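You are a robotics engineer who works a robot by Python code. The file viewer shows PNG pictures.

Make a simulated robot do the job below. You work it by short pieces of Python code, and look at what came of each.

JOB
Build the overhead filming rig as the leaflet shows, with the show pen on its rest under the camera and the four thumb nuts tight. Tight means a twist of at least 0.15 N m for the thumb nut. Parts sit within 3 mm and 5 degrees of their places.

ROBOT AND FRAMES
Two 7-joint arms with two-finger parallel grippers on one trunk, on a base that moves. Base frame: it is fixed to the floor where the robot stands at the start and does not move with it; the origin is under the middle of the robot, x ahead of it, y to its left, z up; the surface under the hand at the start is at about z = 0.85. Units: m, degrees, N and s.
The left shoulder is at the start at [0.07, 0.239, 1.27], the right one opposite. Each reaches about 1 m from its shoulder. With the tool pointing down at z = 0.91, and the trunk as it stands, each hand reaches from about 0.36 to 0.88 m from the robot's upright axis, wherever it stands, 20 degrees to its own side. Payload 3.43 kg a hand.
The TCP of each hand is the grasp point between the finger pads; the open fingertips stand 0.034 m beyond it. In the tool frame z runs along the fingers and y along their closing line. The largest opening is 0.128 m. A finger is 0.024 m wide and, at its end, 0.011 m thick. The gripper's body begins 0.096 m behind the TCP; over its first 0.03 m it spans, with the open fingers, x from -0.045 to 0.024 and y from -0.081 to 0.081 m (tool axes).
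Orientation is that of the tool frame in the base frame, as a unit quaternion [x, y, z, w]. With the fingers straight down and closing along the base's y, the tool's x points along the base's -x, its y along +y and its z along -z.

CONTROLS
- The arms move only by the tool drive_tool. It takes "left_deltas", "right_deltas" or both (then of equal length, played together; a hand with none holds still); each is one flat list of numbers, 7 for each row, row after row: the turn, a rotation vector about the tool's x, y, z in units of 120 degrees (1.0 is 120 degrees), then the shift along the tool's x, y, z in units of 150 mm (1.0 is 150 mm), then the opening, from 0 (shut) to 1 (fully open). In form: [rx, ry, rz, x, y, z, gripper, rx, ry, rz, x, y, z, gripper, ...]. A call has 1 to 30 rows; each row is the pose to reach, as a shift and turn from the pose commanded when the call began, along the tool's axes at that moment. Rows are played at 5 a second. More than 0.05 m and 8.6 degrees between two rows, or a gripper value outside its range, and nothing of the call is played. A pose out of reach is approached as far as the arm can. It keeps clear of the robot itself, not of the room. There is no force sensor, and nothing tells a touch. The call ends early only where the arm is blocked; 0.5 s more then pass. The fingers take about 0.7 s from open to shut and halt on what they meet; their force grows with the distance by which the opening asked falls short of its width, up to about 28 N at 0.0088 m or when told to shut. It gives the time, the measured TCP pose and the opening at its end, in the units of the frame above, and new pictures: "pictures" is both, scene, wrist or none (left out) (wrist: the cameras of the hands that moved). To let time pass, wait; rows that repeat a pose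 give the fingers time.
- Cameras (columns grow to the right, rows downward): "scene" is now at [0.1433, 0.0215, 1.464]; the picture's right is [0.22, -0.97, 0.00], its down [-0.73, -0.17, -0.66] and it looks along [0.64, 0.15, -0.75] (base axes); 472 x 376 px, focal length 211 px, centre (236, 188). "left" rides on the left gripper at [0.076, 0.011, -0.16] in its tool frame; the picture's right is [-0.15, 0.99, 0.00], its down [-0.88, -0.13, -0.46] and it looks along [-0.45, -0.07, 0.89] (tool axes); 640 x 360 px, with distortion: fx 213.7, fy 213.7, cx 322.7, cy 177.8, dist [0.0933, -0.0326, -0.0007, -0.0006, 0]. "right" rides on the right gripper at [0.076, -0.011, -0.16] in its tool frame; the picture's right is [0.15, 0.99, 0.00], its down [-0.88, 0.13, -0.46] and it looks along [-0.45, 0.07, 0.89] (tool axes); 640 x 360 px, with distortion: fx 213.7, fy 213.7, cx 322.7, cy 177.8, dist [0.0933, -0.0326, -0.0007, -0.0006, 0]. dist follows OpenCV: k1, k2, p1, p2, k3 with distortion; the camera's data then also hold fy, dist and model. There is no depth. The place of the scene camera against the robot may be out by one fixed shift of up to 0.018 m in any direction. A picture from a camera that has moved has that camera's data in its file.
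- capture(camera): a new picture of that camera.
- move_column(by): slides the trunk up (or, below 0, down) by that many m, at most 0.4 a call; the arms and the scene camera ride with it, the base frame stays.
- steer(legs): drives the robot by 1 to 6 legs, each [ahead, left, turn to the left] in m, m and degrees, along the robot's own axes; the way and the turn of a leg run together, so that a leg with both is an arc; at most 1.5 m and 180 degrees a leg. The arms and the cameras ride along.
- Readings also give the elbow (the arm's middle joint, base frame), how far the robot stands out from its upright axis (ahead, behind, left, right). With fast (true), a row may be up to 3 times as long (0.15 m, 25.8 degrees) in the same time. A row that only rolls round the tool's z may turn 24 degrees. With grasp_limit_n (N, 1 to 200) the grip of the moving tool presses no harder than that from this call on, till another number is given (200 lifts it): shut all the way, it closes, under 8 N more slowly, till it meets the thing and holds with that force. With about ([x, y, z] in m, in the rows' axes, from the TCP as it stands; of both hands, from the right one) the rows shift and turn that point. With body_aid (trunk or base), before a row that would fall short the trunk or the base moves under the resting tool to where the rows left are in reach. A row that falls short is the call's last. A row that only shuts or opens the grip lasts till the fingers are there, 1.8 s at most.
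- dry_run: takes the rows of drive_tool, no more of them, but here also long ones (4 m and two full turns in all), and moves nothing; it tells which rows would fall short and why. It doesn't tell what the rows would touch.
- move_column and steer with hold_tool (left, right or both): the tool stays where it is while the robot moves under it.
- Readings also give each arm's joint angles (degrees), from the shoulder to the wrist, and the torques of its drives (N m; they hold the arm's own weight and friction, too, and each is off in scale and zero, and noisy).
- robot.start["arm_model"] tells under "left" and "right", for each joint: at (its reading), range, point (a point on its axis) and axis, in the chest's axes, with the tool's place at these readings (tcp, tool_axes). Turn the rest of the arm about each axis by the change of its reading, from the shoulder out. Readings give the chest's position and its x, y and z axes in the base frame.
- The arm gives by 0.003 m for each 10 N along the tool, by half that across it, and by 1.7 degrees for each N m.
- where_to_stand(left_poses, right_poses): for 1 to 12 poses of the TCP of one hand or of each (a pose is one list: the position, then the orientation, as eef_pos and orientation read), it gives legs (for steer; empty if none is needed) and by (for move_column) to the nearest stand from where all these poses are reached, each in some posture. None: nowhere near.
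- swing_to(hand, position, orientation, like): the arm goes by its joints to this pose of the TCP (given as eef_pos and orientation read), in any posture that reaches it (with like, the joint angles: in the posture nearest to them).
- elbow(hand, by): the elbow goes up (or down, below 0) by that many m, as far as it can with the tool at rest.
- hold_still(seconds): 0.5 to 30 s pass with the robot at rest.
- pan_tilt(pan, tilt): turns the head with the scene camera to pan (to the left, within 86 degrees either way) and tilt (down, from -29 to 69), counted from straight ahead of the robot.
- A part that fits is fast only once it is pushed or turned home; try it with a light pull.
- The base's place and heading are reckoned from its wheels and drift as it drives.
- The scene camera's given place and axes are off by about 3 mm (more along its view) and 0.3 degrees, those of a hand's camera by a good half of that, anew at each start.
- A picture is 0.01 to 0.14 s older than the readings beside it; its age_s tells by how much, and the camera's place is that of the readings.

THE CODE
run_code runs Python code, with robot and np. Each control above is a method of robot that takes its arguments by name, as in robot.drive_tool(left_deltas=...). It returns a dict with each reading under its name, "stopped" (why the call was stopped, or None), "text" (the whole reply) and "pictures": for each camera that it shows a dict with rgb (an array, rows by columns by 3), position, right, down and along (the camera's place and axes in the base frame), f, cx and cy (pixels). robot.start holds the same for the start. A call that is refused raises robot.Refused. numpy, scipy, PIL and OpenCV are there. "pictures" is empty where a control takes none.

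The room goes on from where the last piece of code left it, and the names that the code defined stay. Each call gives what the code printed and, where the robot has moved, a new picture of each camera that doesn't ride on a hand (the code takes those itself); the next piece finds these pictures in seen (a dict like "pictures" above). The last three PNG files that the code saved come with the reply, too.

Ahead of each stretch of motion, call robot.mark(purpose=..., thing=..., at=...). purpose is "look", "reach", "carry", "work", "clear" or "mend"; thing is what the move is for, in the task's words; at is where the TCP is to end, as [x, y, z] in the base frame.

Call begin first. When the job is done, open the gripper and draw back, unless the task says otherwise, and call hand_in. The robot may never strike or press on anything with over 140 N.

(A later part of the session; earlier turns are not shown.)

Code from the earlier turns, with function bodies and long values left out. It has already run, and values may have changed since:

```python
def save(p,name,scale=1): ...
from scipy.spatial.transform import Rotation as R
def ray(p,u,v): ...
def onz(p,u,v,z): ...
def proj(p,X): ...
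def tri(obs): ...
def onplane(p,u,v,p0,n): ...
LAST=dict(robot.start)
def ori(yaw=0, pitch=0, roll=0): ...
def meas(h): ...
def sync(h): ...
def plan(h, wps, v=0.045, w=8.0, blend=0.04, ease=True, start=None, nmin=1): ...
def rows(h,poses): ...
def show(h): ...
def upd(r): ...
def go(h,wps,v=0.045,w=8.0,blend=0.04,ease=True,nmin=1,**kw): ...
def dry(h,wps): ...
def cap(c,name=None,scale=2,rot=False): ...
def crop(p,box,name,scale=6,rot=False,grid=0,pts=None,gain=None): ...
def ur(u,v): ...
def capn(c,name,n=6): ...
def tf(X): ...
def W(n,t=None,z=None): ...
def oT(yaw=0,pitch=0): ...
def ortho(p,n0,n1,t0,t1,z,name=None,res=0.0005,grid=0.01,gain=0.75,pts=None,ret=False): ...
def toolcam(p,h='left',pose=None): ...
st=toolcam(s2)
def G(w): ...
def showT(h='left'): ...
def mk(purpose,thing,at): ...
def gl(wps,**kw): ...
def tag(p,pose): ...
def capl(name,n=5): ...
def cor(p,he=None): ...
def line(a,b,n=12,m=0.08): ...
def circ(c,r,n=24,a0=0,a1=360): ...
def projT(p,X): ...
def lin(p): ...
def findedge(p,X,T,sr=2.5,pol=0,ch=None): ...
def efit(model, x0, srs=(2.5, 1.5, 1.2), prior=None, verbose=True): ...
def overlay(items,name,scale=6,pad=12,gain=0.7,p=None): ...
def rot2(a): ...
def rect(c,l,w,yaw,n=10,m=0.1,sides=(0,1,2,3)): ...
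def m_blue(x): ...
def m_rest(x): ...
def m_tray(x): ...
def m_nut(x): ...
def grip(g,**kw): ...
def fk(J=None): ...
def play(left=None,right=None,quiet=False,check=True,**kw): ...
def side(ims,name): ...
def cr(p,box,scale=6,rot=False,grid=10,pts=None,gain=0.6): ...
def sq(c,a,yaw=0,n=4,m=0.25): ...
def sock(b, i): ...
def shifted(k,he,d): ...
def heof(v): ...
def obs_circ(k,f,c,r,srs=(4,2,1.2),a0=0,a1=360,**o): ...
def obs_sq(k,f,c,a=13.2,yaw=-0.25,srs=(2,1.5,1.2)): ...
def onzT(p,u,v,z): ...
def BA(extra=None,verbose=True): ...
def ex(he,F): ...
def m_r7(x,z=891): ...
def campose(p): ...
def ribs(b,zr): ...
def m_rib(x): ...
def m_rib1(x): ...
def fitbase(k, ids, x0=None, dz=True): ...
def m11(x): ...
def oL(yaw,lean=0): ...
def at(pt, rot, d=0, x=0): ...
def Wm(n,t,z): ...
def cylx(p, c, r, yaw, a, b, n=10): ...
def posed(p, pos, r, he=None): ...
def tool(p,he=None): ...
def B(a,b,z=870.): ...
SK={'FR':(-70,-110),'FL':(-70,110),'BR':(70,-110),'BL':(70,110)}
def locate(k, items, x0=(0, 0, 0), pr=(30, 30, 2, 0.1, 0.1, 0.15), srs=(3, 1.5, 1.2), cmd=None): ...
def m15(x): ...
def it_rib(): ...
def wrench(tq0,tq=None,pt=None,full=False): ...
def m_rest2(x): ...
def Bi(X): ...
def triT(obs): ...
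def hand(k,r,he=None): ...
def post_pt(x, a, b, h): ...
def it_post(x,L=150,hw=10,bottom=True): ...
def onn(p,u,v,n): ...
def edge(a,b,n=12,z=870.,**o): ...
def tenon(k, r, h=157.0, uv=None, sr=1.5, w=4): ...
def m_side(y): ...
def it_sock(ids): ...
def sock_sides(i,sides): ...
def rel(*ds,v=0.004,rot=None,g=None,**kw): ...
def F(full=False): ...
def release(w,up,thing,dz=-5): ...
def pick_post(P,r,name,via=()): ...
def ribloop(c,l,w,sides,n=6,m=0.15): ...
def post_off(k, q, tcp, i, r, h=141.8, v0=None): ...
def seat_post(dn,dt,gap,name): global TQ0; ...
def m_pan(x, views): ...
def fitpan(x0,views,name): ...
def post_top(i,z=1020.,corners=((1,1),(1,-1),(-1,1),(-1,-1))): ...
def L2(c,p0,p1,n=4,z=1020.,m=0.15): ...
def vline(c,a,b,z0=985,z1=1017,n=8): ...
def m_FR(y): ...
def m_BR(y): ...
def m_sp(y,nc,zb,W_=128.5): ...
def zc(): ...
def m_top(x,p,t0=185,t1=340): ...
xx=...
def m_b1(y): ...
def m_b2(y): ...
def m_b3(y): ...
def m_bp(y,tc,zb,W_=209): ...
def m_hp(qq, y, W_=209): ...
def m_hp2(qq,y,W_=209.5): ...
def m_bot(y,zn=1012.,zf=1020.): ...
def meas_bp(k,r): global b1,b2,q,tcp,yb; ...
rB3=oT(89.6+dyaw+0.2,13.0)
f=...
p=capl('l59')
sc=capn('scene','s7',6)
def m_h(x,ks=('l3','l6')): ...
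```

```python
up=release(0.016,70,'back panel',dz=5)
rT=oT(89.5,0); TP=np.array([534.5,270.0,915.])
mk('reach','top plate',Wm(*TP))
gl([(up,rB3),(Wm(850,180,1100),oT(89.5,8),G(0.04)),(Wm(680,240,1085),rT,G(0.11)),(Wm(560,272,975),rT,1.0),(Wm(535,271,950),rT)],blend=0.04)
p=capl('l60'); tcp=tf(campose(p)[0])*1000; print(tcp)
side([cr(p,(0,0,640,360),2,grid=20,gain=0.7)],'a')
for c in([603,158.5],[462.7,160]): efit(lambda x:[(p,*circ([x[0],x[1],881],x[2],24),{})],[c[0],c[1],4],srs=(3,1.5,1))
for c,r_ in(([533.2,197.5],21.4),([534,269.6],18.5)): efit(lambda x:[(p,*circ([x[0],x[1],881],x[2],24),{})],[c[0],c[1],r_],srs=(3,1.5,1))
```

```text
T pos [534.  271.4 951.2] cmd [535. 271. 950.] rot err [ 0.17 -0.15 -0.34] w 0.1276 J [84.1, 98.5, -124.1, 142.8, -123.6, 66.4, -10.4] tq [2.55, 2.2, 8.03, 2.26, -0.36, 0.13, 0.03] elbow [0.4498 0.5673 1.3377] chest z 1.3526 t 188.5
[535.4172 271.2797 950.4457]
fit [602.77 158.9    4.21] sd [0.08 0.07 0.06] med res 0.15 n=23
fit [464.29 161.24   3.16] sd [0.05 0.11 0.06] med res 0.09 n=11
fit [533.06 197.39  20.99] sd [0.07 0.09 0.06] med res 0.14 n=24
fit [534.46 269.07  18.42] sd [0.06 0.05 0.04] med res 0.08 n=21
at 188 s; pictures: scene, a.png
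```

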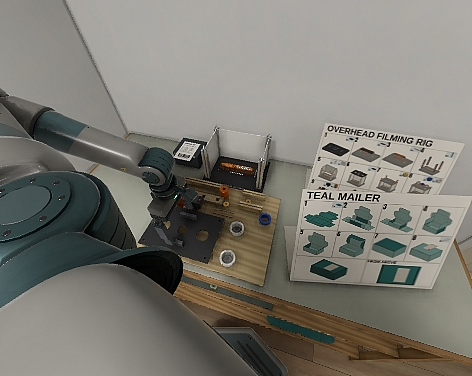

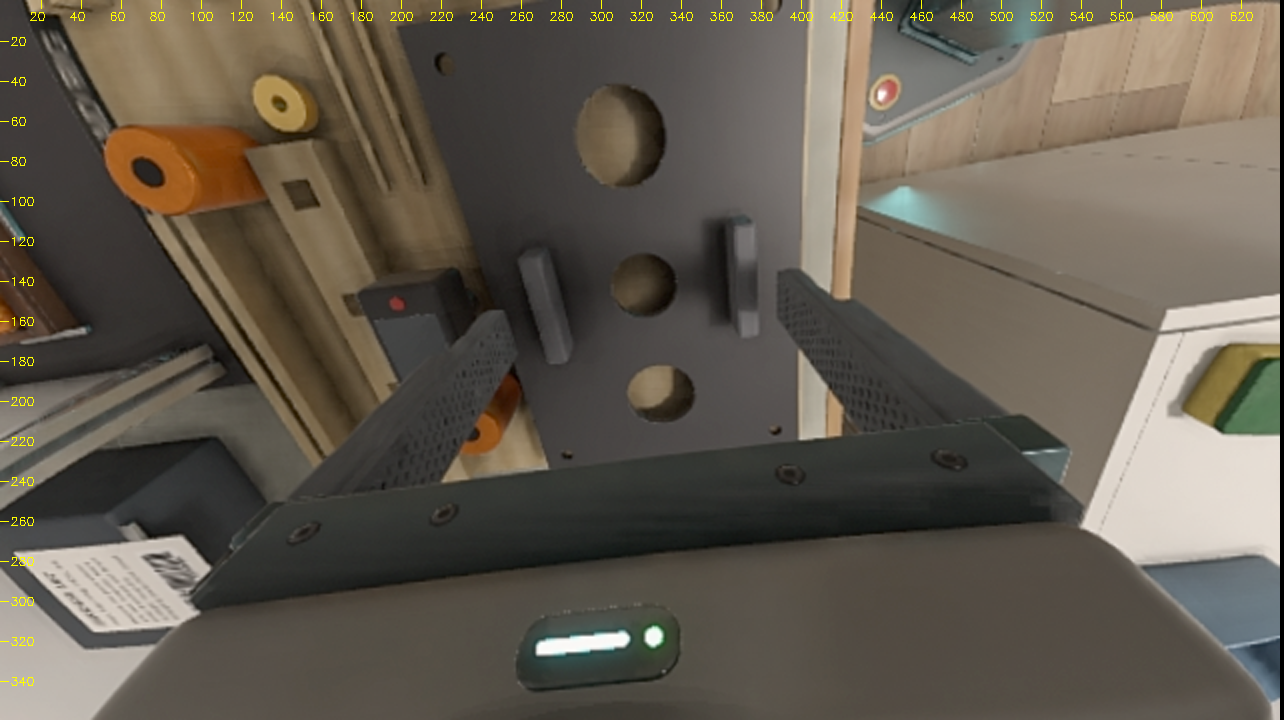

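```python
showT()
```

```text
T pos [534.  271.4 951.2] cmd [535. 271. 950.] rot err [ 0.17 -0.15 -0.34] w 0.1276 J [84.1, 98.5, -124.1, 142.8, -123.6, 66.4, -10.4] tq [2.55, 2.2, 8.03, 2.26, -0.36, 0.13, 0.03] elbow [0.4498 0.5673 1.3377] chest z 1.3526 t 188.5
at 188 s; pictures: none, as the robot has not moved
```

```python
p=cor('l60'); side([cr(p,(0,0,640,360),2,grid=50)],'a')
```

```text
at 188 s; pictures: a.png
```

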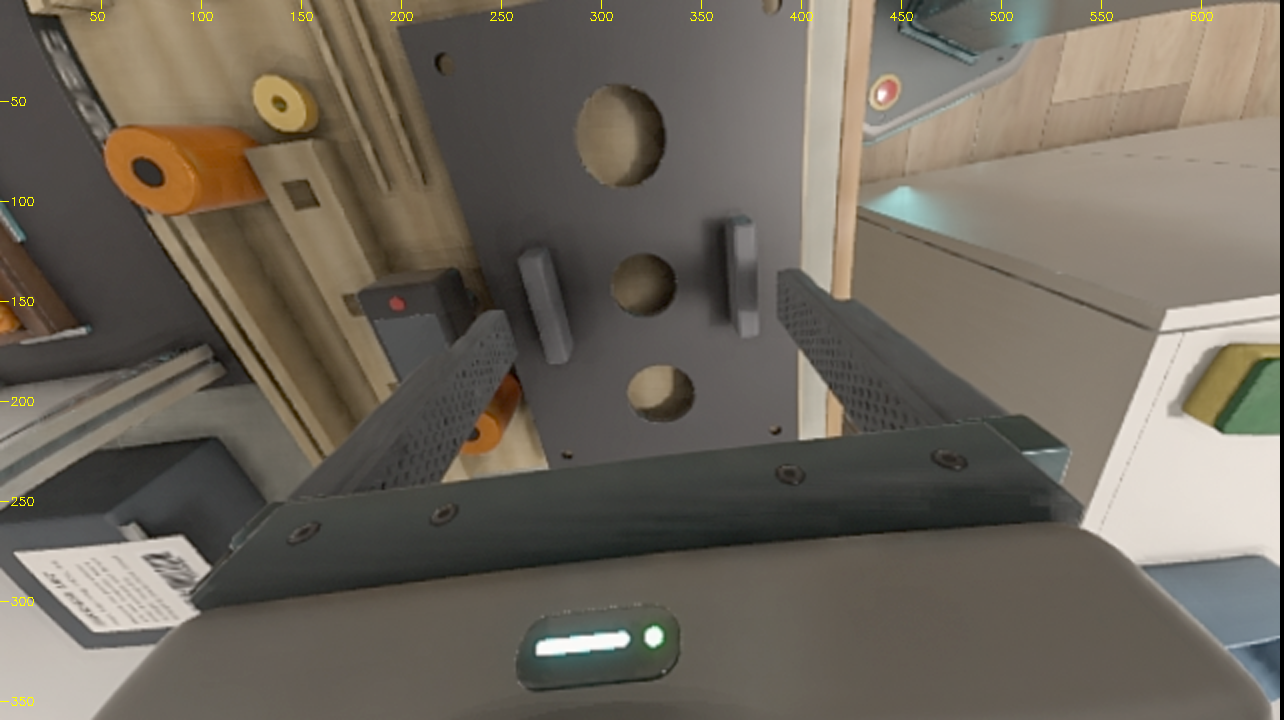

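```python
import os
print([f for f in sorted(os.listdir('.')) if f.endswith('.png')][:200])
def TP(x,a,b,dz=0): return np.array([x[0],x[1],x[2]+dz])+rot2(x[3])@np.array([a,b,0.])
def plate_items(x,big=True):
    it=[]
    it.append((*circ(TP(x,0,0),x[4],20),dict()))
    for s in(-1,1): it.append((*circ(TP(x,0,s*x[6]),x[5],20),dict()))
    for a,b in((70,-110),(70,110),(-70,110)): it.append((*circ(TP(x,a,b),x[7],8),dict()))
    return it
p=cor('l60')
x=efit(lambda x:[(p,*i) for i in plate_items(x)],[533.8,269.3,881,-0.5,18.5,21.5,72,4],srs=(2.5,1.5,1.2),prior=[10,10,10,3,2,2,3,1])
pts=np.concatenate([projT(p,i[0]) for i in plate_items(x)])
hp=np.array([TP(x,a,b,18) for a in(-58,-46,46,58) for b in(-30,30)])
side([cr(p,(200,0,420,240),5,pts=np.r_[pts,projT(p,hp)])],'a')
print(tf(campose(p)[0])*1000)
```

```text
['a.png', 'b.png', 'c.png', 'left.png', 'right.png', 'scene.png']
fit [534.42 269.48 879.45  -0.74  18.5   21.29  72.16   4.19] sd [0.09 0.1  0.25 0.06 0.1  0.09 0.14 0.1 ] med res 0.19 n=82
[535.4172 271.2797 950.4457]
at 188 s; pictures: a.png
```

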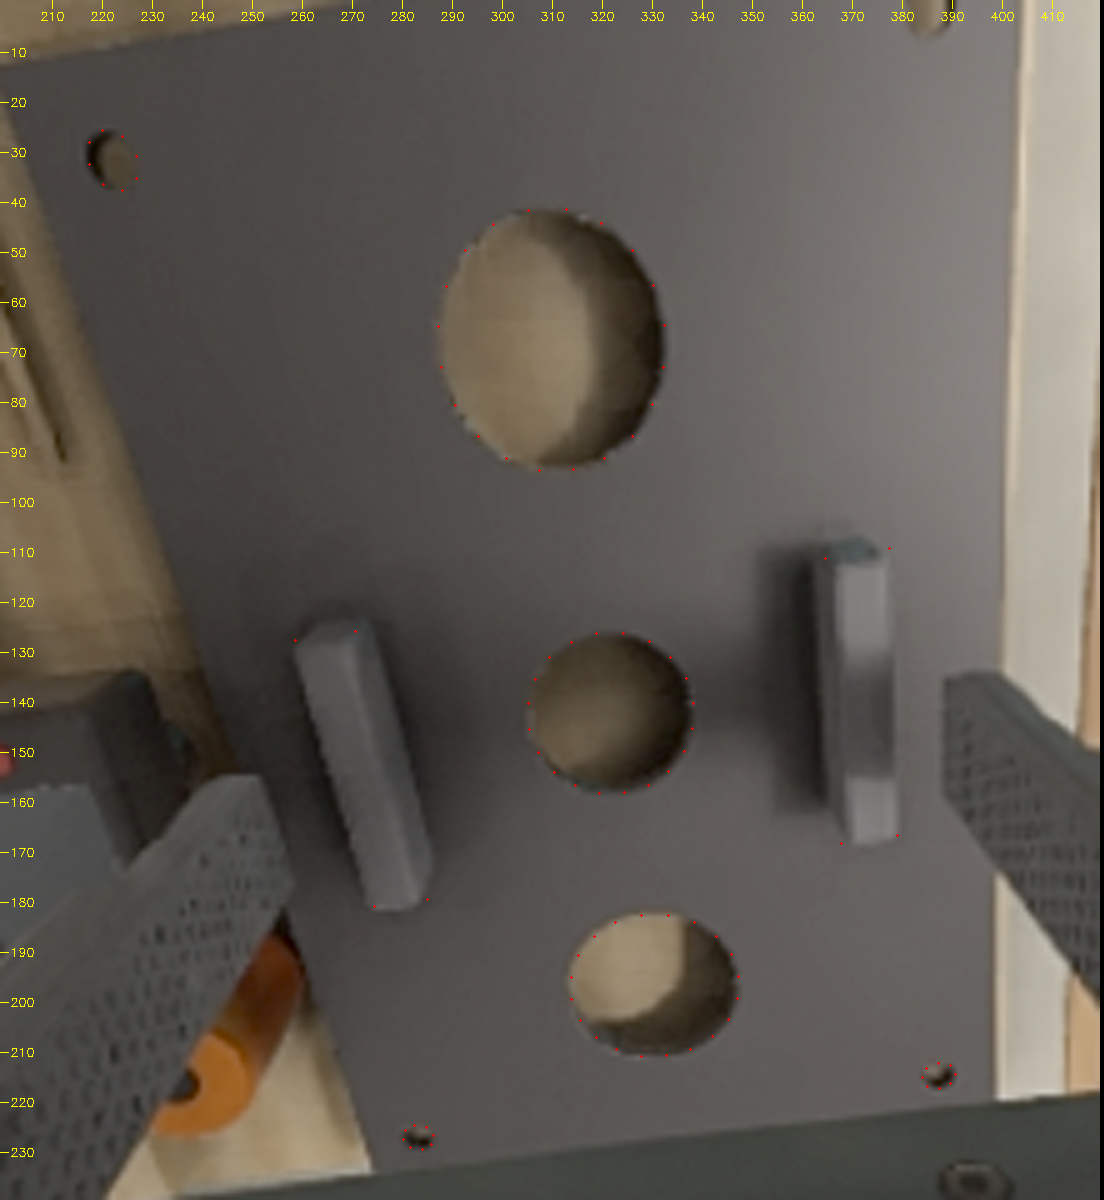

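```python
rT=oT(89.4,0)
tgt=Wm(534.3,269.4,914.5)
mk('reach','top plate',tgt)
gl([(tgt,rT,1.0)],v=0.012)
p=capl('l61'); print(tf(campose(p)[0])*1000)
x=efit(lambda x:[(p,*i) for i in plate_items(x)],[534.4,269.5,879.5,-0.7,18.5,21.3,72.1,4.2],srs=(3,1.5,1.2),prior=[10,10,10,3,.1,.1,.1,.1])
side([cr(p,(150,0,490,260),4)],'a')
```

```text
T pos [534.7 270.  915.1] cmd [534.3 269.4 914.5] rot err [ 0.    0.   -0.33] w 0.1276 J [81.7, 93.6, -129.6, 138.9, -129.7, 60.4, -5.8] tq [3.24, 2.27, 6.95, 2.12, -0.24, -0.33, 0.08] elbow [0.4829 0.5521 1.3381] chest z 1.3562 t 189.8
[535.8612 269.2027 915.1682]
fit [534.15 268.89 879.13  -0.93  18.57  21.29  71.97   3.62] sd [0.09 0.09 0.23 0.06 0.09 0.06 0.12 0.12] med res 0.19 n=78
at 190 s; pictures: scene, a.png
```

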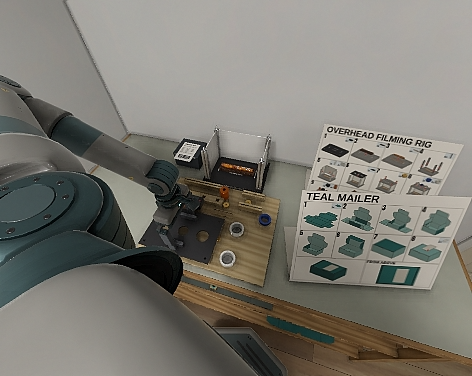

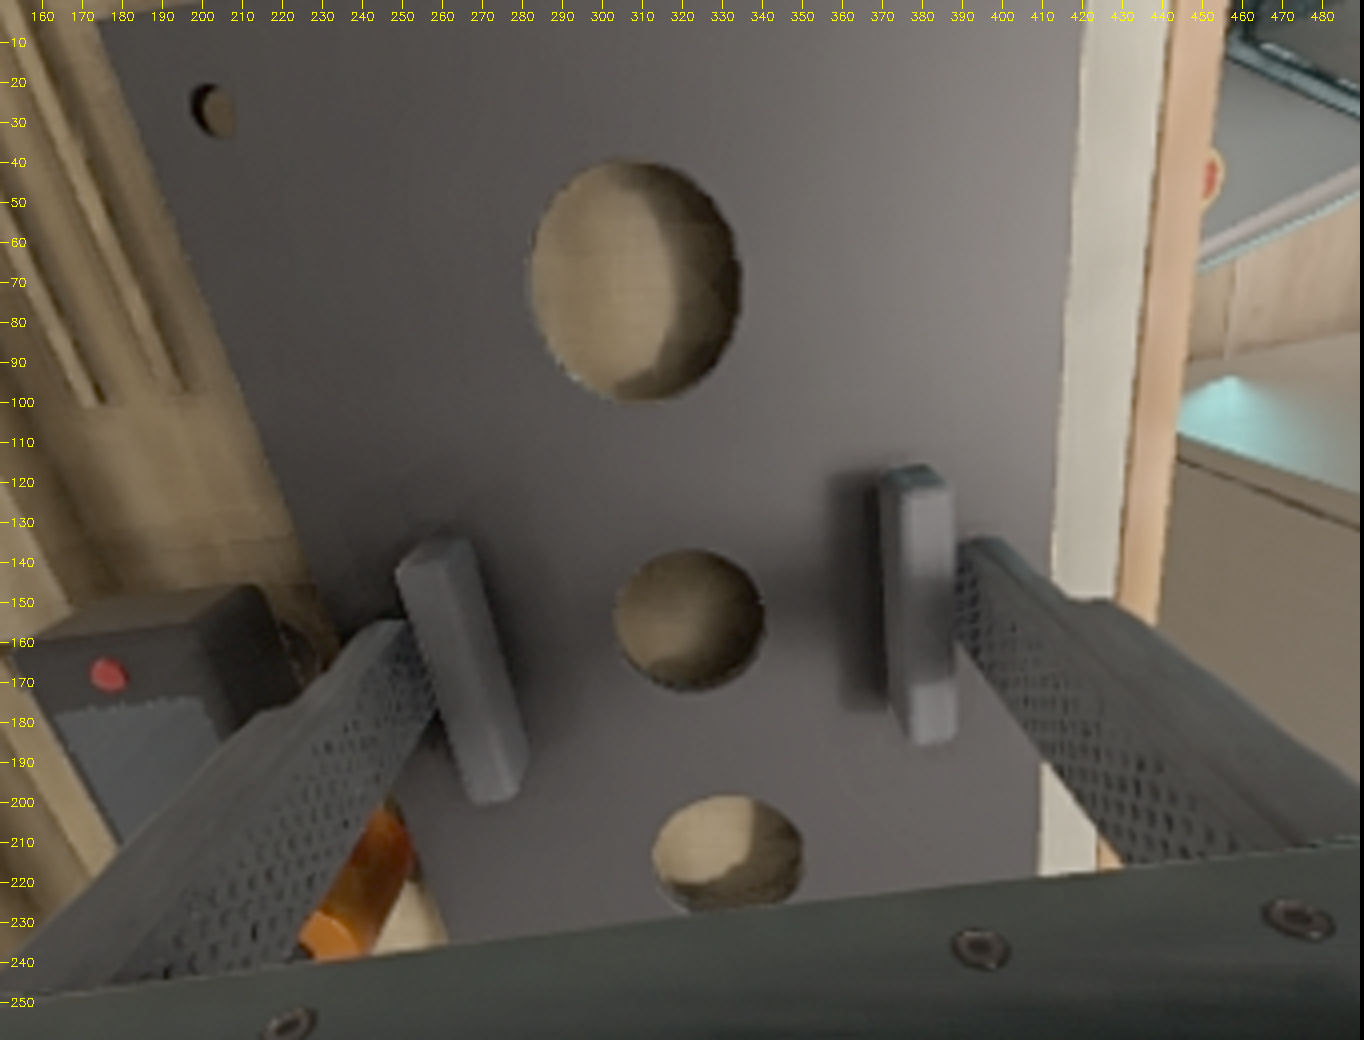

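```python
TQ0=list(LAST['left_joint torques'])
mk('reach','top plate',Wm(533.3,269.4,914.5))
play(left=[(Wm(533.3,269.4,914.5),rT,1.0)],quiet=True)
grip(0)
mk('carry','top plate',Wm(871.6,166.7,1085))
gl([(Wm(533.5,269.6,930),rT,0),(Wm(540,274,955),rT,0)],v=0.012)
F()
p=capl('l62'); print(tf(campose(p)[0])*1000)
h=hand('l62',rT)
xh=efit(lambda x:[(h,*i) for i in plate_items(x)],[0,0,-36,-0.6,18.5,21.3,72.1,4.2],srs=(3,1.5,1.2),prior=[10,10,10,3,.1,.1,.1,.1])
side([cr(p,(0,0,640,360),2,grid=50)],'a')
```

```text
T pos [535.3 269.5 916. ] cmd [533.3 269.4 914.5] rot err [0.08 0.09 0.24] w 0.1155 J [81.5, 93.7, -129.6, 139.1, -129.8, 60.3, -5.3] tq [2.86, 3.3, 6.64, 1.91, -0.4, 0.18, 0.17] elbow [0.4813 0.5496 1.337 ] chest z 1.356 t 191.2
T pos [541.9 274.3 953.8] cmd [540. 274. 955.] rot err [ 0.11 -0.4   0.15] w 0.1155 J [82.0, 98.0, -122.2, 141.6, -123.4, 65.5, -10.6] tq [4.12, 3.94, 9.3, 3.06, -0.19, 0.23, -0.04] elbow [0.4573 0.5636 1.3512] chest z 1.3612 t 192.8
force [-0.5  2.7 12. ]
[542.0384 273.4778 955.4759]
fit [  0.46   0.46 -35.27  -1.05  18.57  21.33  71.57   4.16] sd [0.11 0.1  0.23 0.08 0.1  0.09 0.15 0.11] med res 0.22 n=77
at 193 s; pictures: scene, a.png
```

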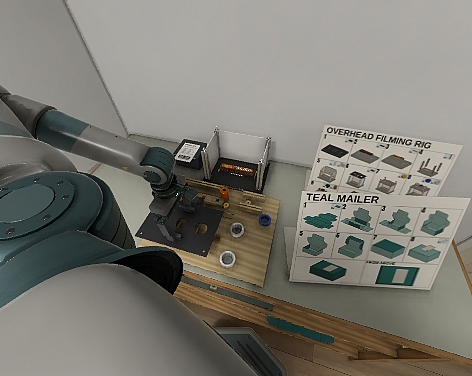

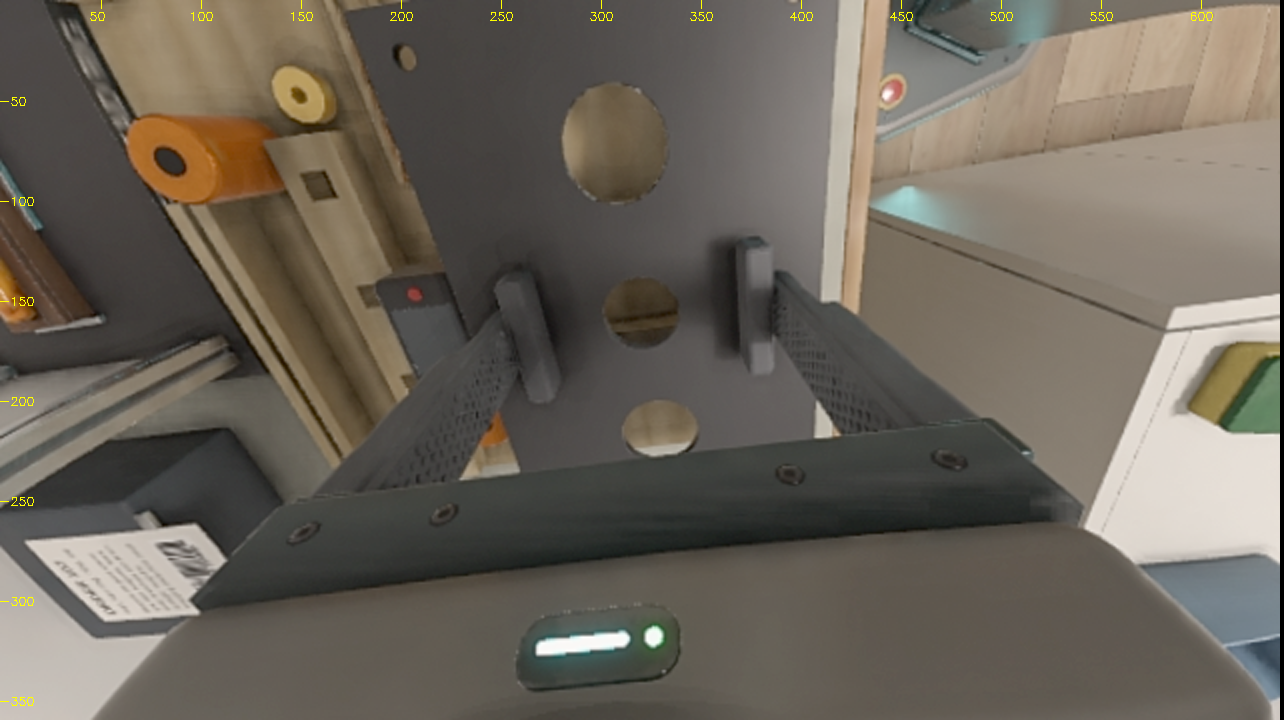

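```python
rT2=oT(89.9,0)
gl([(Wm(640,245,1085),rT2,0),(Wm(720,195,1102),rT2,0),(Wm(822,166.5,1096),rT2,0)],v=0.028,blend=0.05)
p=capl('l63'); print(tf(campose(p)[0])*1000)
h=hand('l63',rT2)
def TP6(x,a,b,dz=0): return np.array(x[:3])+R.from_rotvec(np.radians([x[4],x[5],x[3]])).apply([a,b,dz])
def circ6(x,a,b,r,n):
    X,T=circ((a,b,0),r,n); Rr=R.from_rotvec(np.radians([x[4],x[5],x[3]])); return np.array(x[:3])+Rr.apply(X),Rr.apply(T)
def line6(x,a,b,n):
    return line(TP6(x,*a),TP6(x,*b),n)
def pl6(x):
    it=[(*circ6(x,0,0,18.55,20),dict()),(*circ6(x,0,-72,21.3,24),dict()),(*circ6(x,0,72,21.3,20),dict()),(*circ6(x,70,-110,4.1,10),dict())]
    it+=[(*line6(x,(85,-120),(85,-30),12),dict()),(*line6(x,(-85,-100),(-85,-30),12),dict())]
    return it
xh=efit(lambda x:[(h,*i) for i in pl6(x)],[0.4,0.4,-35.3,-0.5,0,0],srs=(3,1.5,1.2))
h2=hand('l62',rT)
xh2=efit(lambda x:[(h2,*i) for i in pl6(x)],[0.4,0.4,-35.3,-1,0,0],srs=(3,1.5,1.2))
pts=np.concatenate([projT(h,i[0]) for i in pl6(xh)])
st=np.array([B(a,b,z) for a,b in SK for z in(1020,1036)])
side([cr(p,(0,0,640,360),2,grid=50,pts=np.r_[pts,projT(p,st)])],'a')
```

```text
T pos [ 820.7  166.8 1099. ] cmd [ 822.   166.5 1096. ] rot err [-0.06 -0.25 -0.26] w 0.1155 J [92.2, 71.9, -96.5, 102.1, -90.6, 85.3, -31.3] tq [19.68, -0.71, 13.23, -1.42, -0.19, 0.12, -0.02] elbow [0.6154 0.4422 1.3606] chest z 1.3584 t 197.4
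[ 821.7984  166.3722 1096.5899]
fit [  0.26   0.93 -36.65  -0.73  -0.57  -1.16] sd [0.11 0.12 0.21 0.08 0.15 0.19] med res 0.19 n=71
fit [  0.41   0.72 -36.    -1.03  -0.5   -0.51] sd [0.13 0.1  0.25 0.08 0.2  0.24] med res 0.24 n=83
Traceback (most recent call last):
  File "code105", line 18, in <module>
    st=np.array([B(a,b,z) for a,b in SK for z in(1020,1036)])
                 ~^^^^^^^
  File "code38", line 3, in B
    def B(a,b,z=870.): return np.array([BASE[0],BASE[1],z])+rot2(BASE[2])@np.array([a,b,0.])
                                                            ~~~~~~~~~~~~~^~~~~~~~~~~~~~~~~~~
numpy._core._exceptions._UFuncNoLoopError: ufunc 'matmul' did not contain a loop with signature matching types (dtype('float64'), dtype('<U32')) -> None
at 197 s; pictures: scene
```

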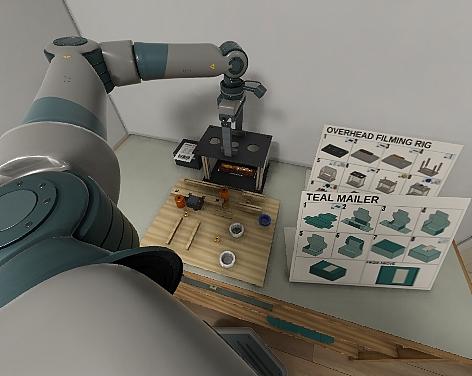

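```python
print(SK)
st=np.array([B(a,b,z) for a,b in SK.values() for z in(1020,1036)])
side([cr(p,(0,0,640,360),2,grid=50,pts=np.r_[pts,projT(p,st)])],'a')
uv=projT(p,B(70,-110,1028)); uv2=projT(p,B(70,110,1028)); print(uv,uv2)
side([cr(p,(uv[0]-35,max(uv[1]-35,0),uv[0]+35,uv[1]+35),9,pts=np.r_[projT(p,st),projT(p,post_top('BR'))]),cr(p,(uv2[0]-30,uv2[1]-30,uv2[0]+30,uv2[1]+30),9,pts=np.r_[projT(p,st),projT(p,post_top('BL'))])],'b')
```

```text
{'FR': (-70, -110), 'FL': (-70, 110), 'BR': (70, -110), 'BL': (70, 110)}
[165.5729  43.5731] [246.5005 234.2861]
at 197 s; pictures: a.png, b.png
```

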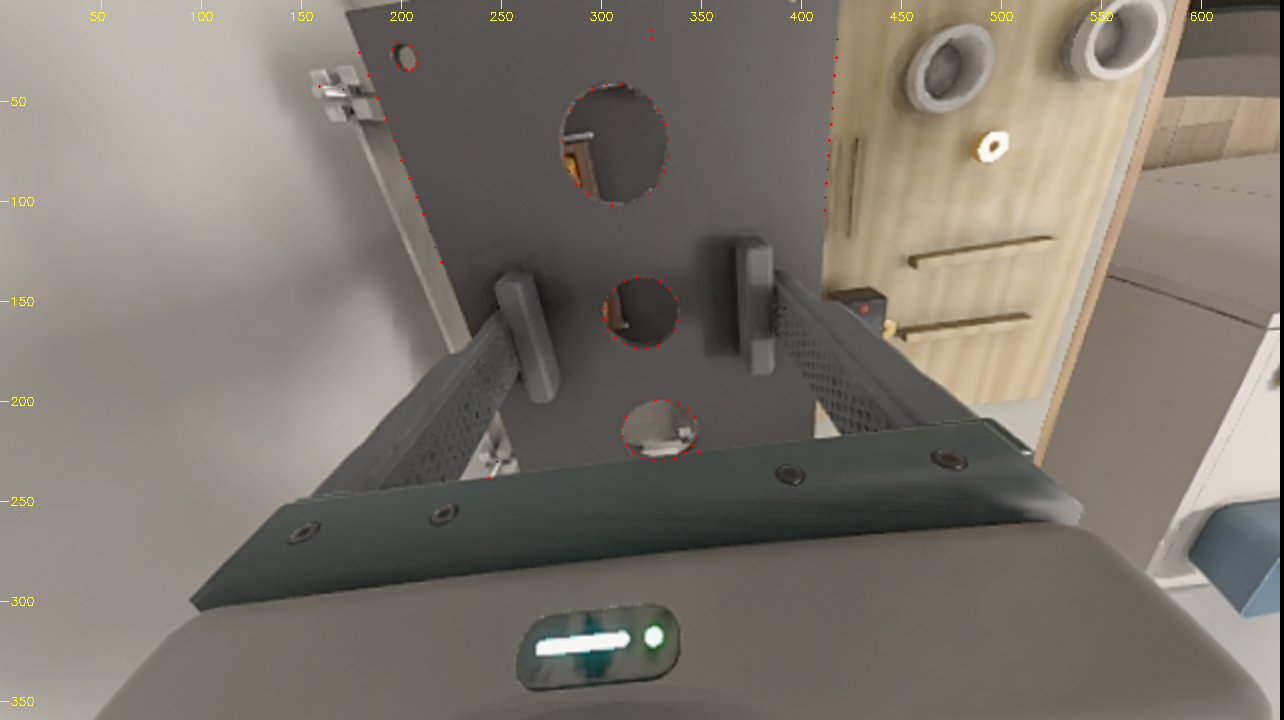

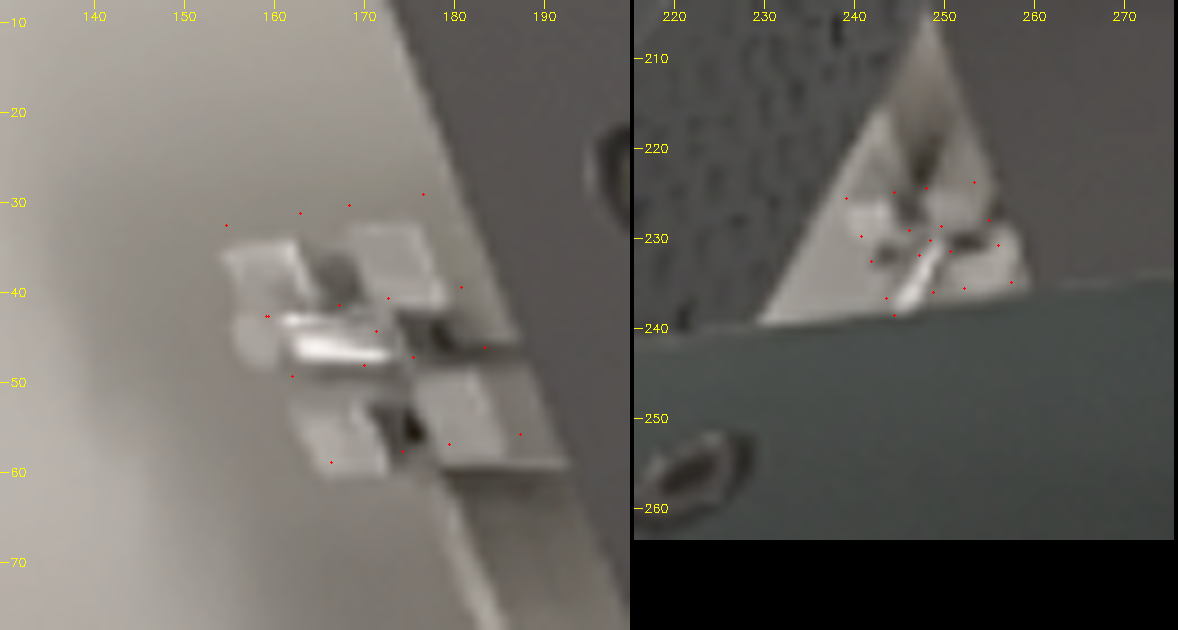

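```python
zt=1020.5-1096.6
print('hand frame')
for uv in[(154.2,35.6),(176.2,32.4),(185.6,58.4),(166,60.7)]: print(onzT(h,*uv,zt).round(1), onzT(p,*uv,1020.5).round(1))
print('tip BR',onzT(h,158,45.3,zt+15.5).round(1),onzT(p,158,45.3,1036).round(1))
for uv in[(239,226.3),(254,224.3),(259.5,235.5),(249,231.3)]: print(onzT(h,*uv,zt).round(1), onzT(p,*uv,1020.5).round(1))
print('holes',[TP6(xh,a,b).round(1) for a,b in SK.values()])
print('rot cam vs cmd',tf(np.degrees((campose(p)[1]*rT2.inv()).as_rotvec())))
# BR post fit in hand frame
def ptop(c,yaw):
    it=[]
    for sa in(-1,1):
        for sb in(-1,1):
            it.append(sq(np.array(c)+rot2(yaw)@np.array([sa*6.25,sb*6.25,0]),7.5,yaw,3,0.3))
    return np.concatenate([i[0] for i in it]),np.concatenate([i[1] for i in it])
xb=efit(lambda x:[(h,*ptop(x[:3],x[3]),dict(pol=-1))],[119,-108,zt,-0.5],srs=(2,1.2,1),prior=[5,5,1,2])
side([cr(p,(135,15,205,75),10,pts=projT(h,ptop(xb[:3],xb[3])[0])),cr(p,(225,205,275,250),12)],'b')
```

```text
hand frame
[ 130.1 -117.2  -76.1] [ 951.7   48.1 1020.5]
[ 110.2 -117.   -76.1] [ 931.7   48.5 1020.5]
[111.3 -97.5 -76.1] [ 932.9   68.  1020.5]
[129.6 -97.9 -76.1] [ 951.4   67.4 1020.5]
tip BR [ 121.1 -107.7  -60.6] [ 942.6   57.6 1036. ]
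[129.3 100.9 -76.1] [ 952.7  266.8 1020.5]
[108.4 100.9 -76.1] [ 931.7  266.9 1020.5]
[106.5 121.4 -76.1] [ 929.9  287.4 1020.5]
[118.6 111.6 -76.1] [ 942.   277.6 1020.5]
holes [array([ -71.1, -108.2,  -37. ]), array([-68.3, 111.8, -39.2]), array([  68.8, -109.9,  -34.2]), array([ 71.7, 110. , -36.3])]
rot cam vs cmd [ 0.0226 -0.2797 -0.4515]
fit [ 121.24 -107.95  -77.6    -0.92] sd [0.68 0.17 1.21 0.39] med res 0.15 n=50
at 197 s; pictures: b.png
```

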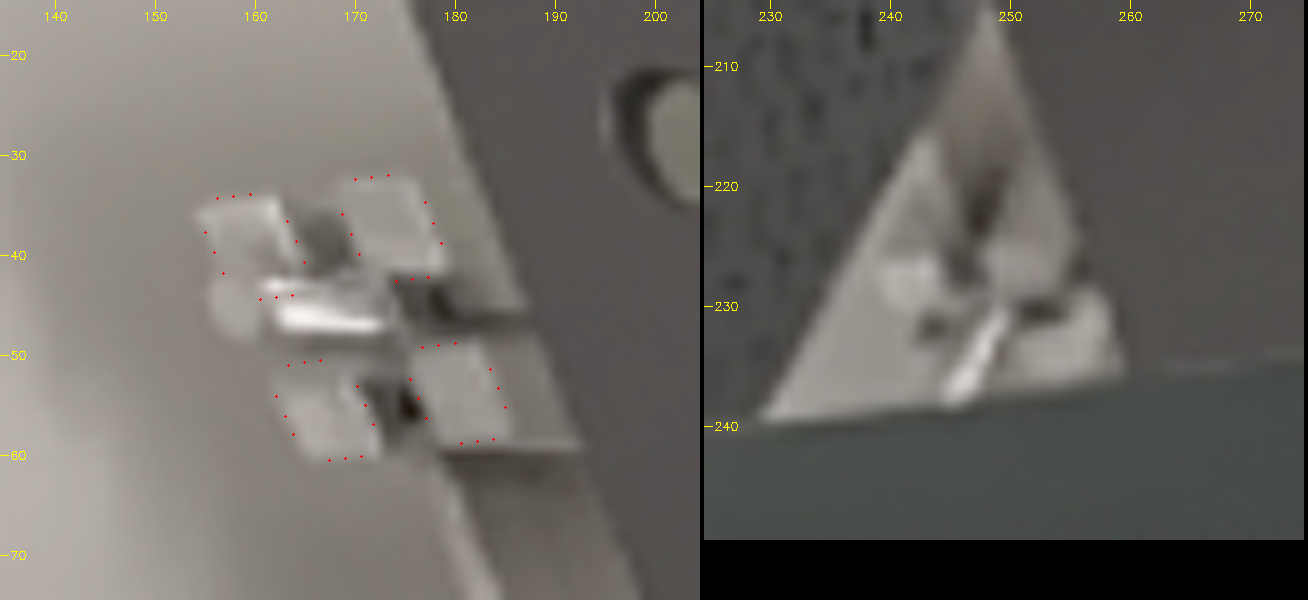

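```python
def R6(x): return R.from_rotvec(np.radians([x[4],x[5],x[3]]))
def hole6(x,cam,a,b,r,th,n,x0=None):
    X,T=circ((a,b,0),r,n); x0=x if x0 is None else x0
    c=R6(x0).inv().apply(cam-np.array(x0[:3])); out=(X-np.array([a,b,0]))/r
    d=np.array([a,b,0])-c; d[2]=0; cs=out@d/np.linalg.norm(d)
    X[:,2]=np.where(cs>0,-th,0); k=abs(cs)>0.3
    return np.array(x[:3])+R6(x).apply(X[k]),R6(x).apply(T[k])
def camT(p): return tf(p['position'])*1000
def pl7(x,cam,g,x0,full=False):
    rc,rs,ds,rh,th,hw,hl=g
    it=[(*hole6(x,cam,0,0,rc,th,24,x0),dict()),(*hole6(x,cam,0,-ds,rs,th,28,x0),dict()),(*hole6(x,cam,0,ds,rs,th,24,x0),dict())]
    it+=[(*line6(x,(hw,-122),(hw,10),20),dict()),(*line6(x,(-hw,-105),(-hw,-15),14),dict()),(*line6(x,(hw,85),(hw,118),6),dict()),(*line6(x,(82,-hl),(55,-hl),6),dict()),(*line6(x,(-hw,60),(-hw,90),5),dict())]
    return it
x0=np.array([0.3,0.7,-36,-0.5,0,0]); g0=[19,22,72,4.1,5,85,125]
for k,r_ in(('l62',rT),('l63',rT2)):
    hh=hand(k,r_); cam=camT(hh); print(k,cam)
    xx=efit(lambda x:[(hh,*i) for i in pl7(x[:6],cam,x[6:],x0)],list(x0)+g0,srs=(2.5,1.5,1.2),prior=[9,9,9,3,3,3,1,1,2,1,2,.02,2])
xP=xx
pts=np.concatenate([projT(hh,i[0]) for i in pl7(xx[:6],cam,xx[6:],x0)])
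side([cr(p,(140,0,440,245),5,pts=pts)],'a')
```

```text
l62 [-14.0867 -75.0566 158.7   ]
fit [  0.37   0.97 -35.85  -0.73  -0.53  -0.11  18.89  21.62  72.     4.1    5.61  85.   125.12] sd [0.07 0.11 0.13 0.04 0.1  0.13 0.1  0.08 0.11 0.99 0.38 0.02 0.16] med res 0.13 n=108
l63 [-13.4312 -75.1767 158.7   ]
Traceback (most recent call last):
  File "code108", line 17, in <module>
    xx=efit(lambda x:[(hh,*i) for i in pl7(x[:6],cam,x[6:],x0)],list(x0)+g0,srs=(2.5,1.5,1.2),prior=[9,9,9,3,3,3,1,1,2,1,2,.02,2])
  File "code17", line 55, in efit
    s=least_squares(res,x,loss='soft_l1',f_scale=0.2,diff_step=None,x_scale=1.0); x=s.x
  File "code17", line 52, in res
    out=[(((projT(p,X)-m)*nr).sum(1))[ok] for (p,X,T,o),(m,nr,ok) in zip(model(y),ms)]
            ~~~~~~~~~~^~
ValueError: operands could not be broadcast together with shapes (24,2) (22,2)
at 197 s; pictures: none, as the robot has not moved
```

```python
def hole6(x,cam,a,b,r,th,n,x0=None):
    X,T=circ((a,b,0),r,n); x0=x if x0 is None else x0
    c=R6(x0).inv().apply(cam-np.array(x0[:3])); out=(X-np.array([a,b,0]))/r
    d=np.array([a,round(b/10)*10,0])-c; d[2]=0; cs=out@d/np.linalg.norm(d)
    X[:,2]=np.where(cs>0,-th,0); k=abs(cs)>0.3
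    return np.array(x[:3])+R6(x).apply(X[k]),R6(x).apply(T[k])
xx=efit(lambda x:[(hh,*i) for i in pl7(x[:6],cam,x[6:],x0)],list(x0)+g0,srs=(2.5,1.5,1.2),prior=[9,9,9,3,3,3,1,1,2,1,2,.02,2])
xP=xx
pts=np.concatenate([projT(hh,i[0]) for i in pl7(xx[:6],cam,xx[6:],x0)])
side([cr(p,(140,0,440,245),5,pts=pts)],'a')
```

```text
fit [  0.83   0.35 -35.9   -0.29  -0.27   0.61  18.31  20.88  71.8    4.1    4.19  85.   124.77] sd [0.06 0.09 0.09 0.02 0.06 0.1  0.09 0.06 0.1  0.75 0.34 0.01 0.12] med res 0.10 n=99
at 197 s; pictures: a.png
```

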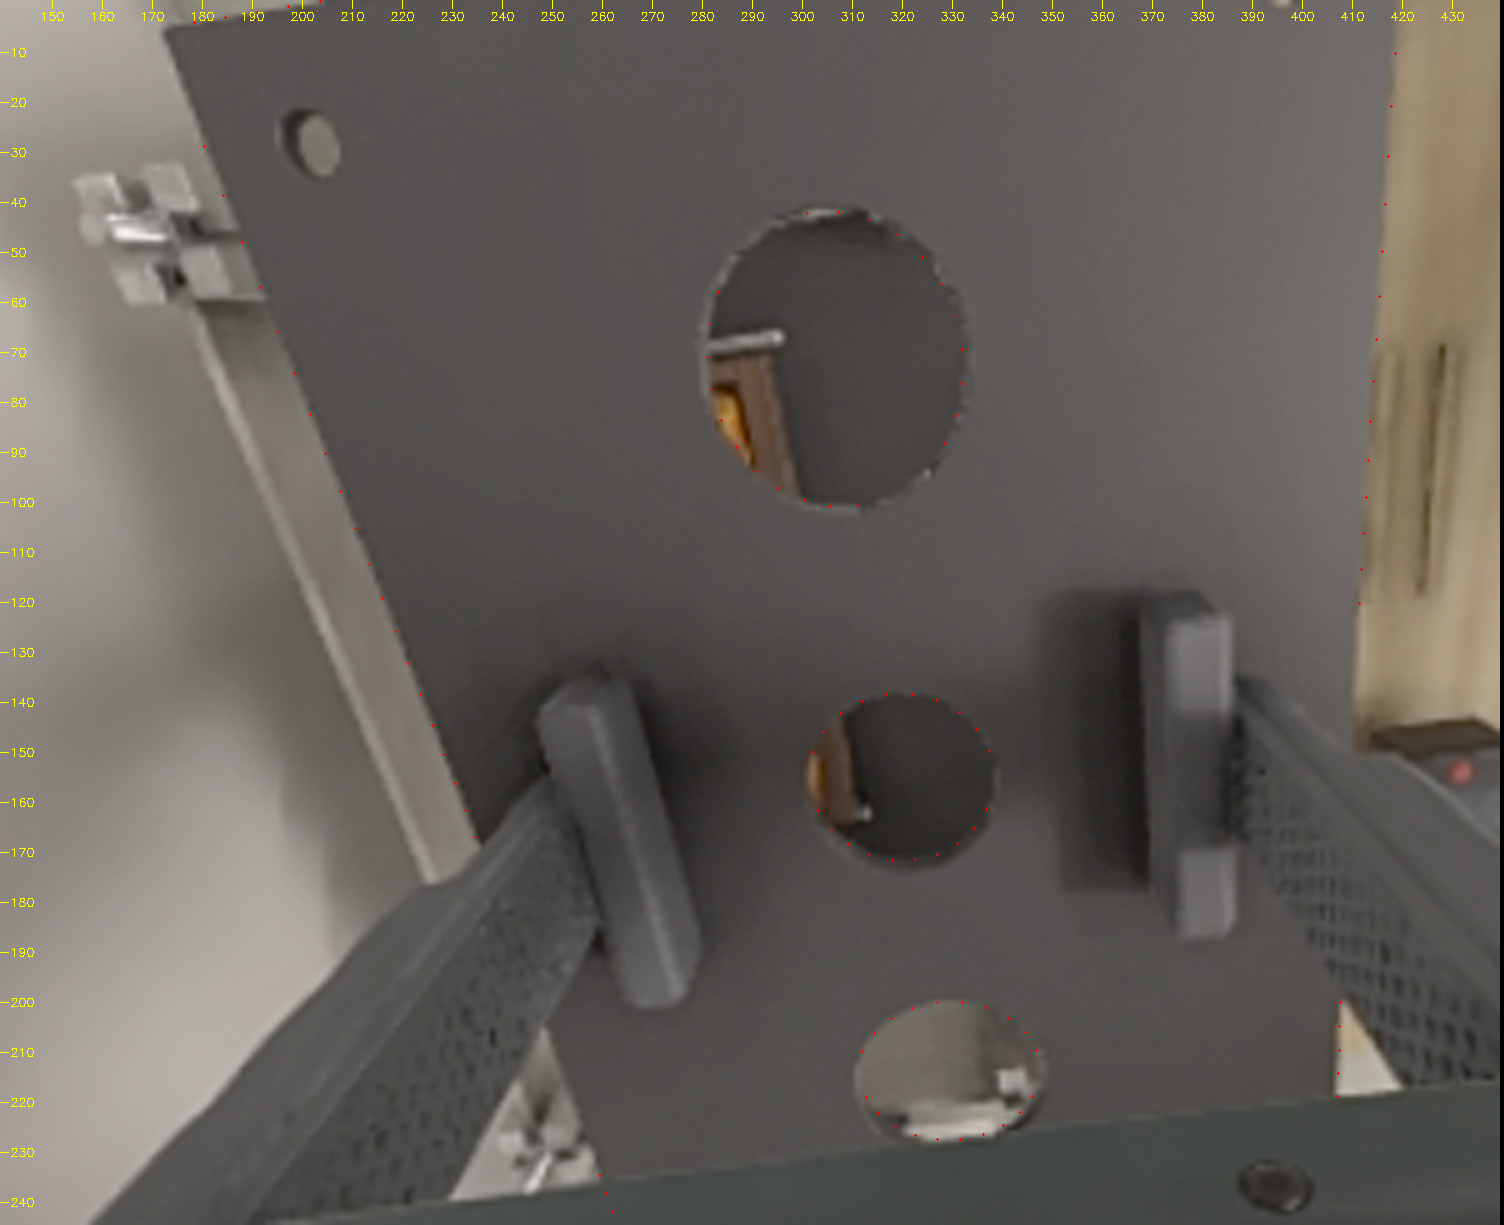

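```python
def xf(x,X,T): return np.array(x[:3])+R6(x).apply(X),R6(x).apply(T)
def rig_items(x):
    it=[(*xf(x,*ptop((70,-110,0),0)),dict(pol=-1))]
    # back panel top edges (offset x[6] from slot centre)
    it.append((*xf(x,*line((70+x[6]+1.5,-95,-2.5),(70+x[6]+1.5,10,-2.5),16)),dict(pol=-1)))
    it.append((*xf(x,*line((70+x[6]-1.5,10,-2.5),(70+x[6]-1.5,-95,-2.5),16)),dict(pol=-1)))
    for sa,sb in((1,-1),(-1,-1),(-1,1)):
        it.append((*xf(x,*sq((70+sa*6.25,110+sb*6.25,0),7.5,0,3,0.3)),dict(pol=-1)))
    it.append((*xf(x,*sq((-70+6.25,110-6.25,0),7.5,0,3,0.3)),dict(pol=-1)))
    return it
xr0=[50,1.5,-76.5,0.2,0,0.28,0]
xr=efit(lambda x:[(hh,*i) for i in rig_items(x)],xr0,srs=(2,1.3,1),prior=[9,9,1.5,2,.3,.3,1])
pts=np.concatenate([projT(hh,i[0]) for i in rig_items(xr)])
side([cr(p,(145,20,245,180),6,pts=pts),cr(p,(230,205,270,245),12,pts=pts),cr(p,(315,195,355,235),12,pts=pts)],'a')
# scene camera check of relative yaw
s=capn('scene','s63',8)
side([cr(s,(190,110,285,200),10,gain=0.5)],'b')
```

```text
fit [ 50.99   2.09 -77.24   0.04  -0.04   0.15   0.88] sd [0.17 0.22 0.2  0.1  0.19 0.17 0.07] med res 0.14 n=128
at 197 s; pictures: a.png, b.png
```

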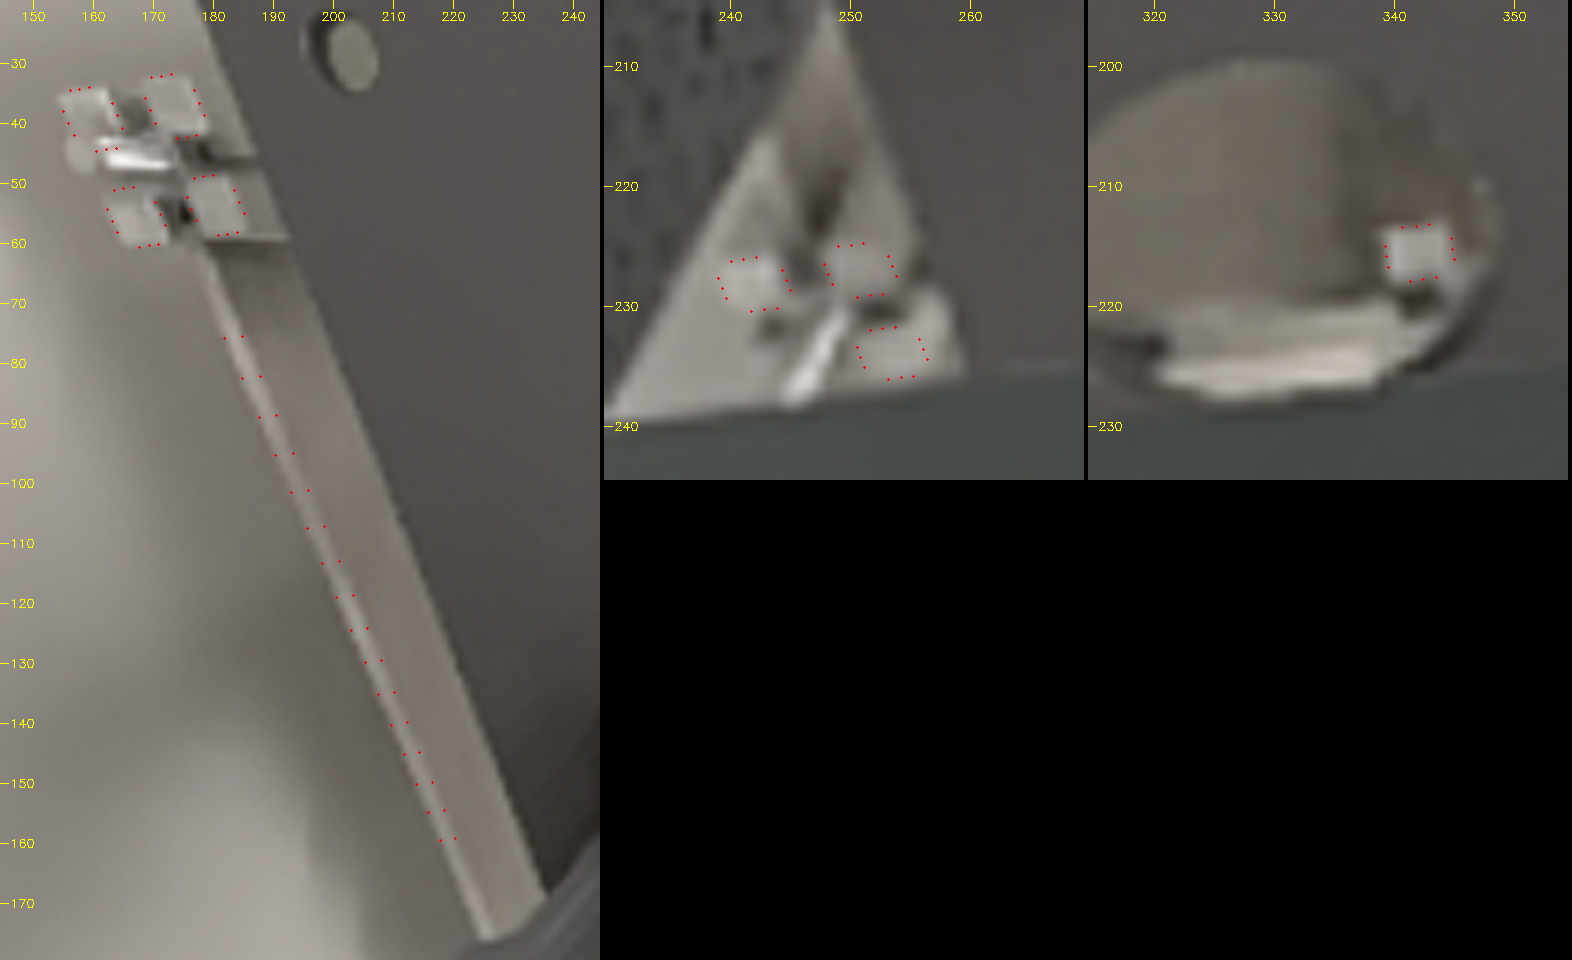

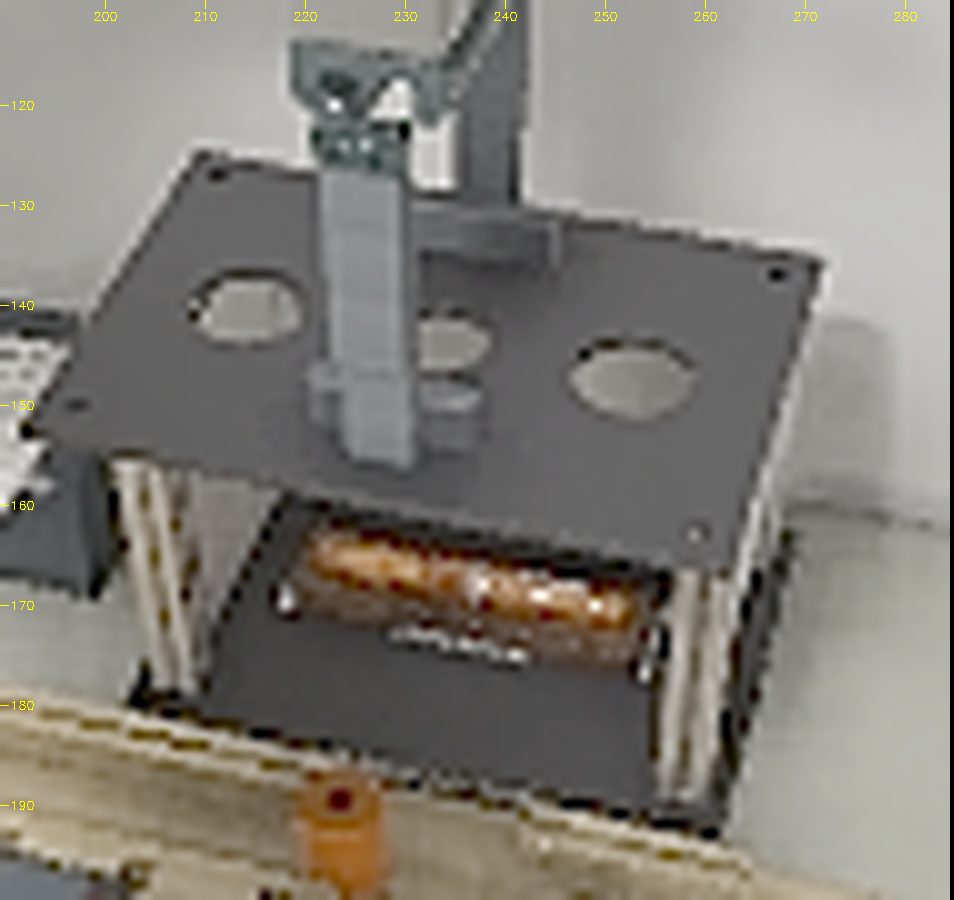

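```python
rT3=oT(89.75,0)
gl([(Wm(868,167.6,1089),rT3,0),(Wm(872.3,167.8,1084),rT3,0),(Wm(872.3,167.8,1077.5),rT3,0)],v=0.014,blend=0.008)
TQ0=list(LAST['left_joint torques'])
p=capl('l64'); print(tf(campose(p)[0])*1000,'rot',tf(np.degrees((campose(p)[1]*rT3.inv()).as_rotvec())))
side([cr(p,(0,0,640,360),2,grid=50)],'a')
side([cr(p,(185,10,220,45),20,grid=5),cr('l63',(185,10,220,45),20,grid=5)],'b')
```

```text
T pos [ 871.8  166.5 1080.1] cmd [ 872.3  167.8 1077.5] rot err [-0.15 -0.17 -0.11] w 0.1155 J [89.8, 67.4, -96.1, 90.5, -90.5, 83.4, -38.3] tq [21.4, 0.21, 13.37, -1.5, -0.33, 0.09, -0.02] elbow [0.6367 0.4094 1.356 ] chest z 1.3585 t 199.2
[ 872.0455  166.0037 1079.7907] rot [-0.0413 -0.211  -0.1985]
at 199 s; pictures: scene, a.png, b.png
```

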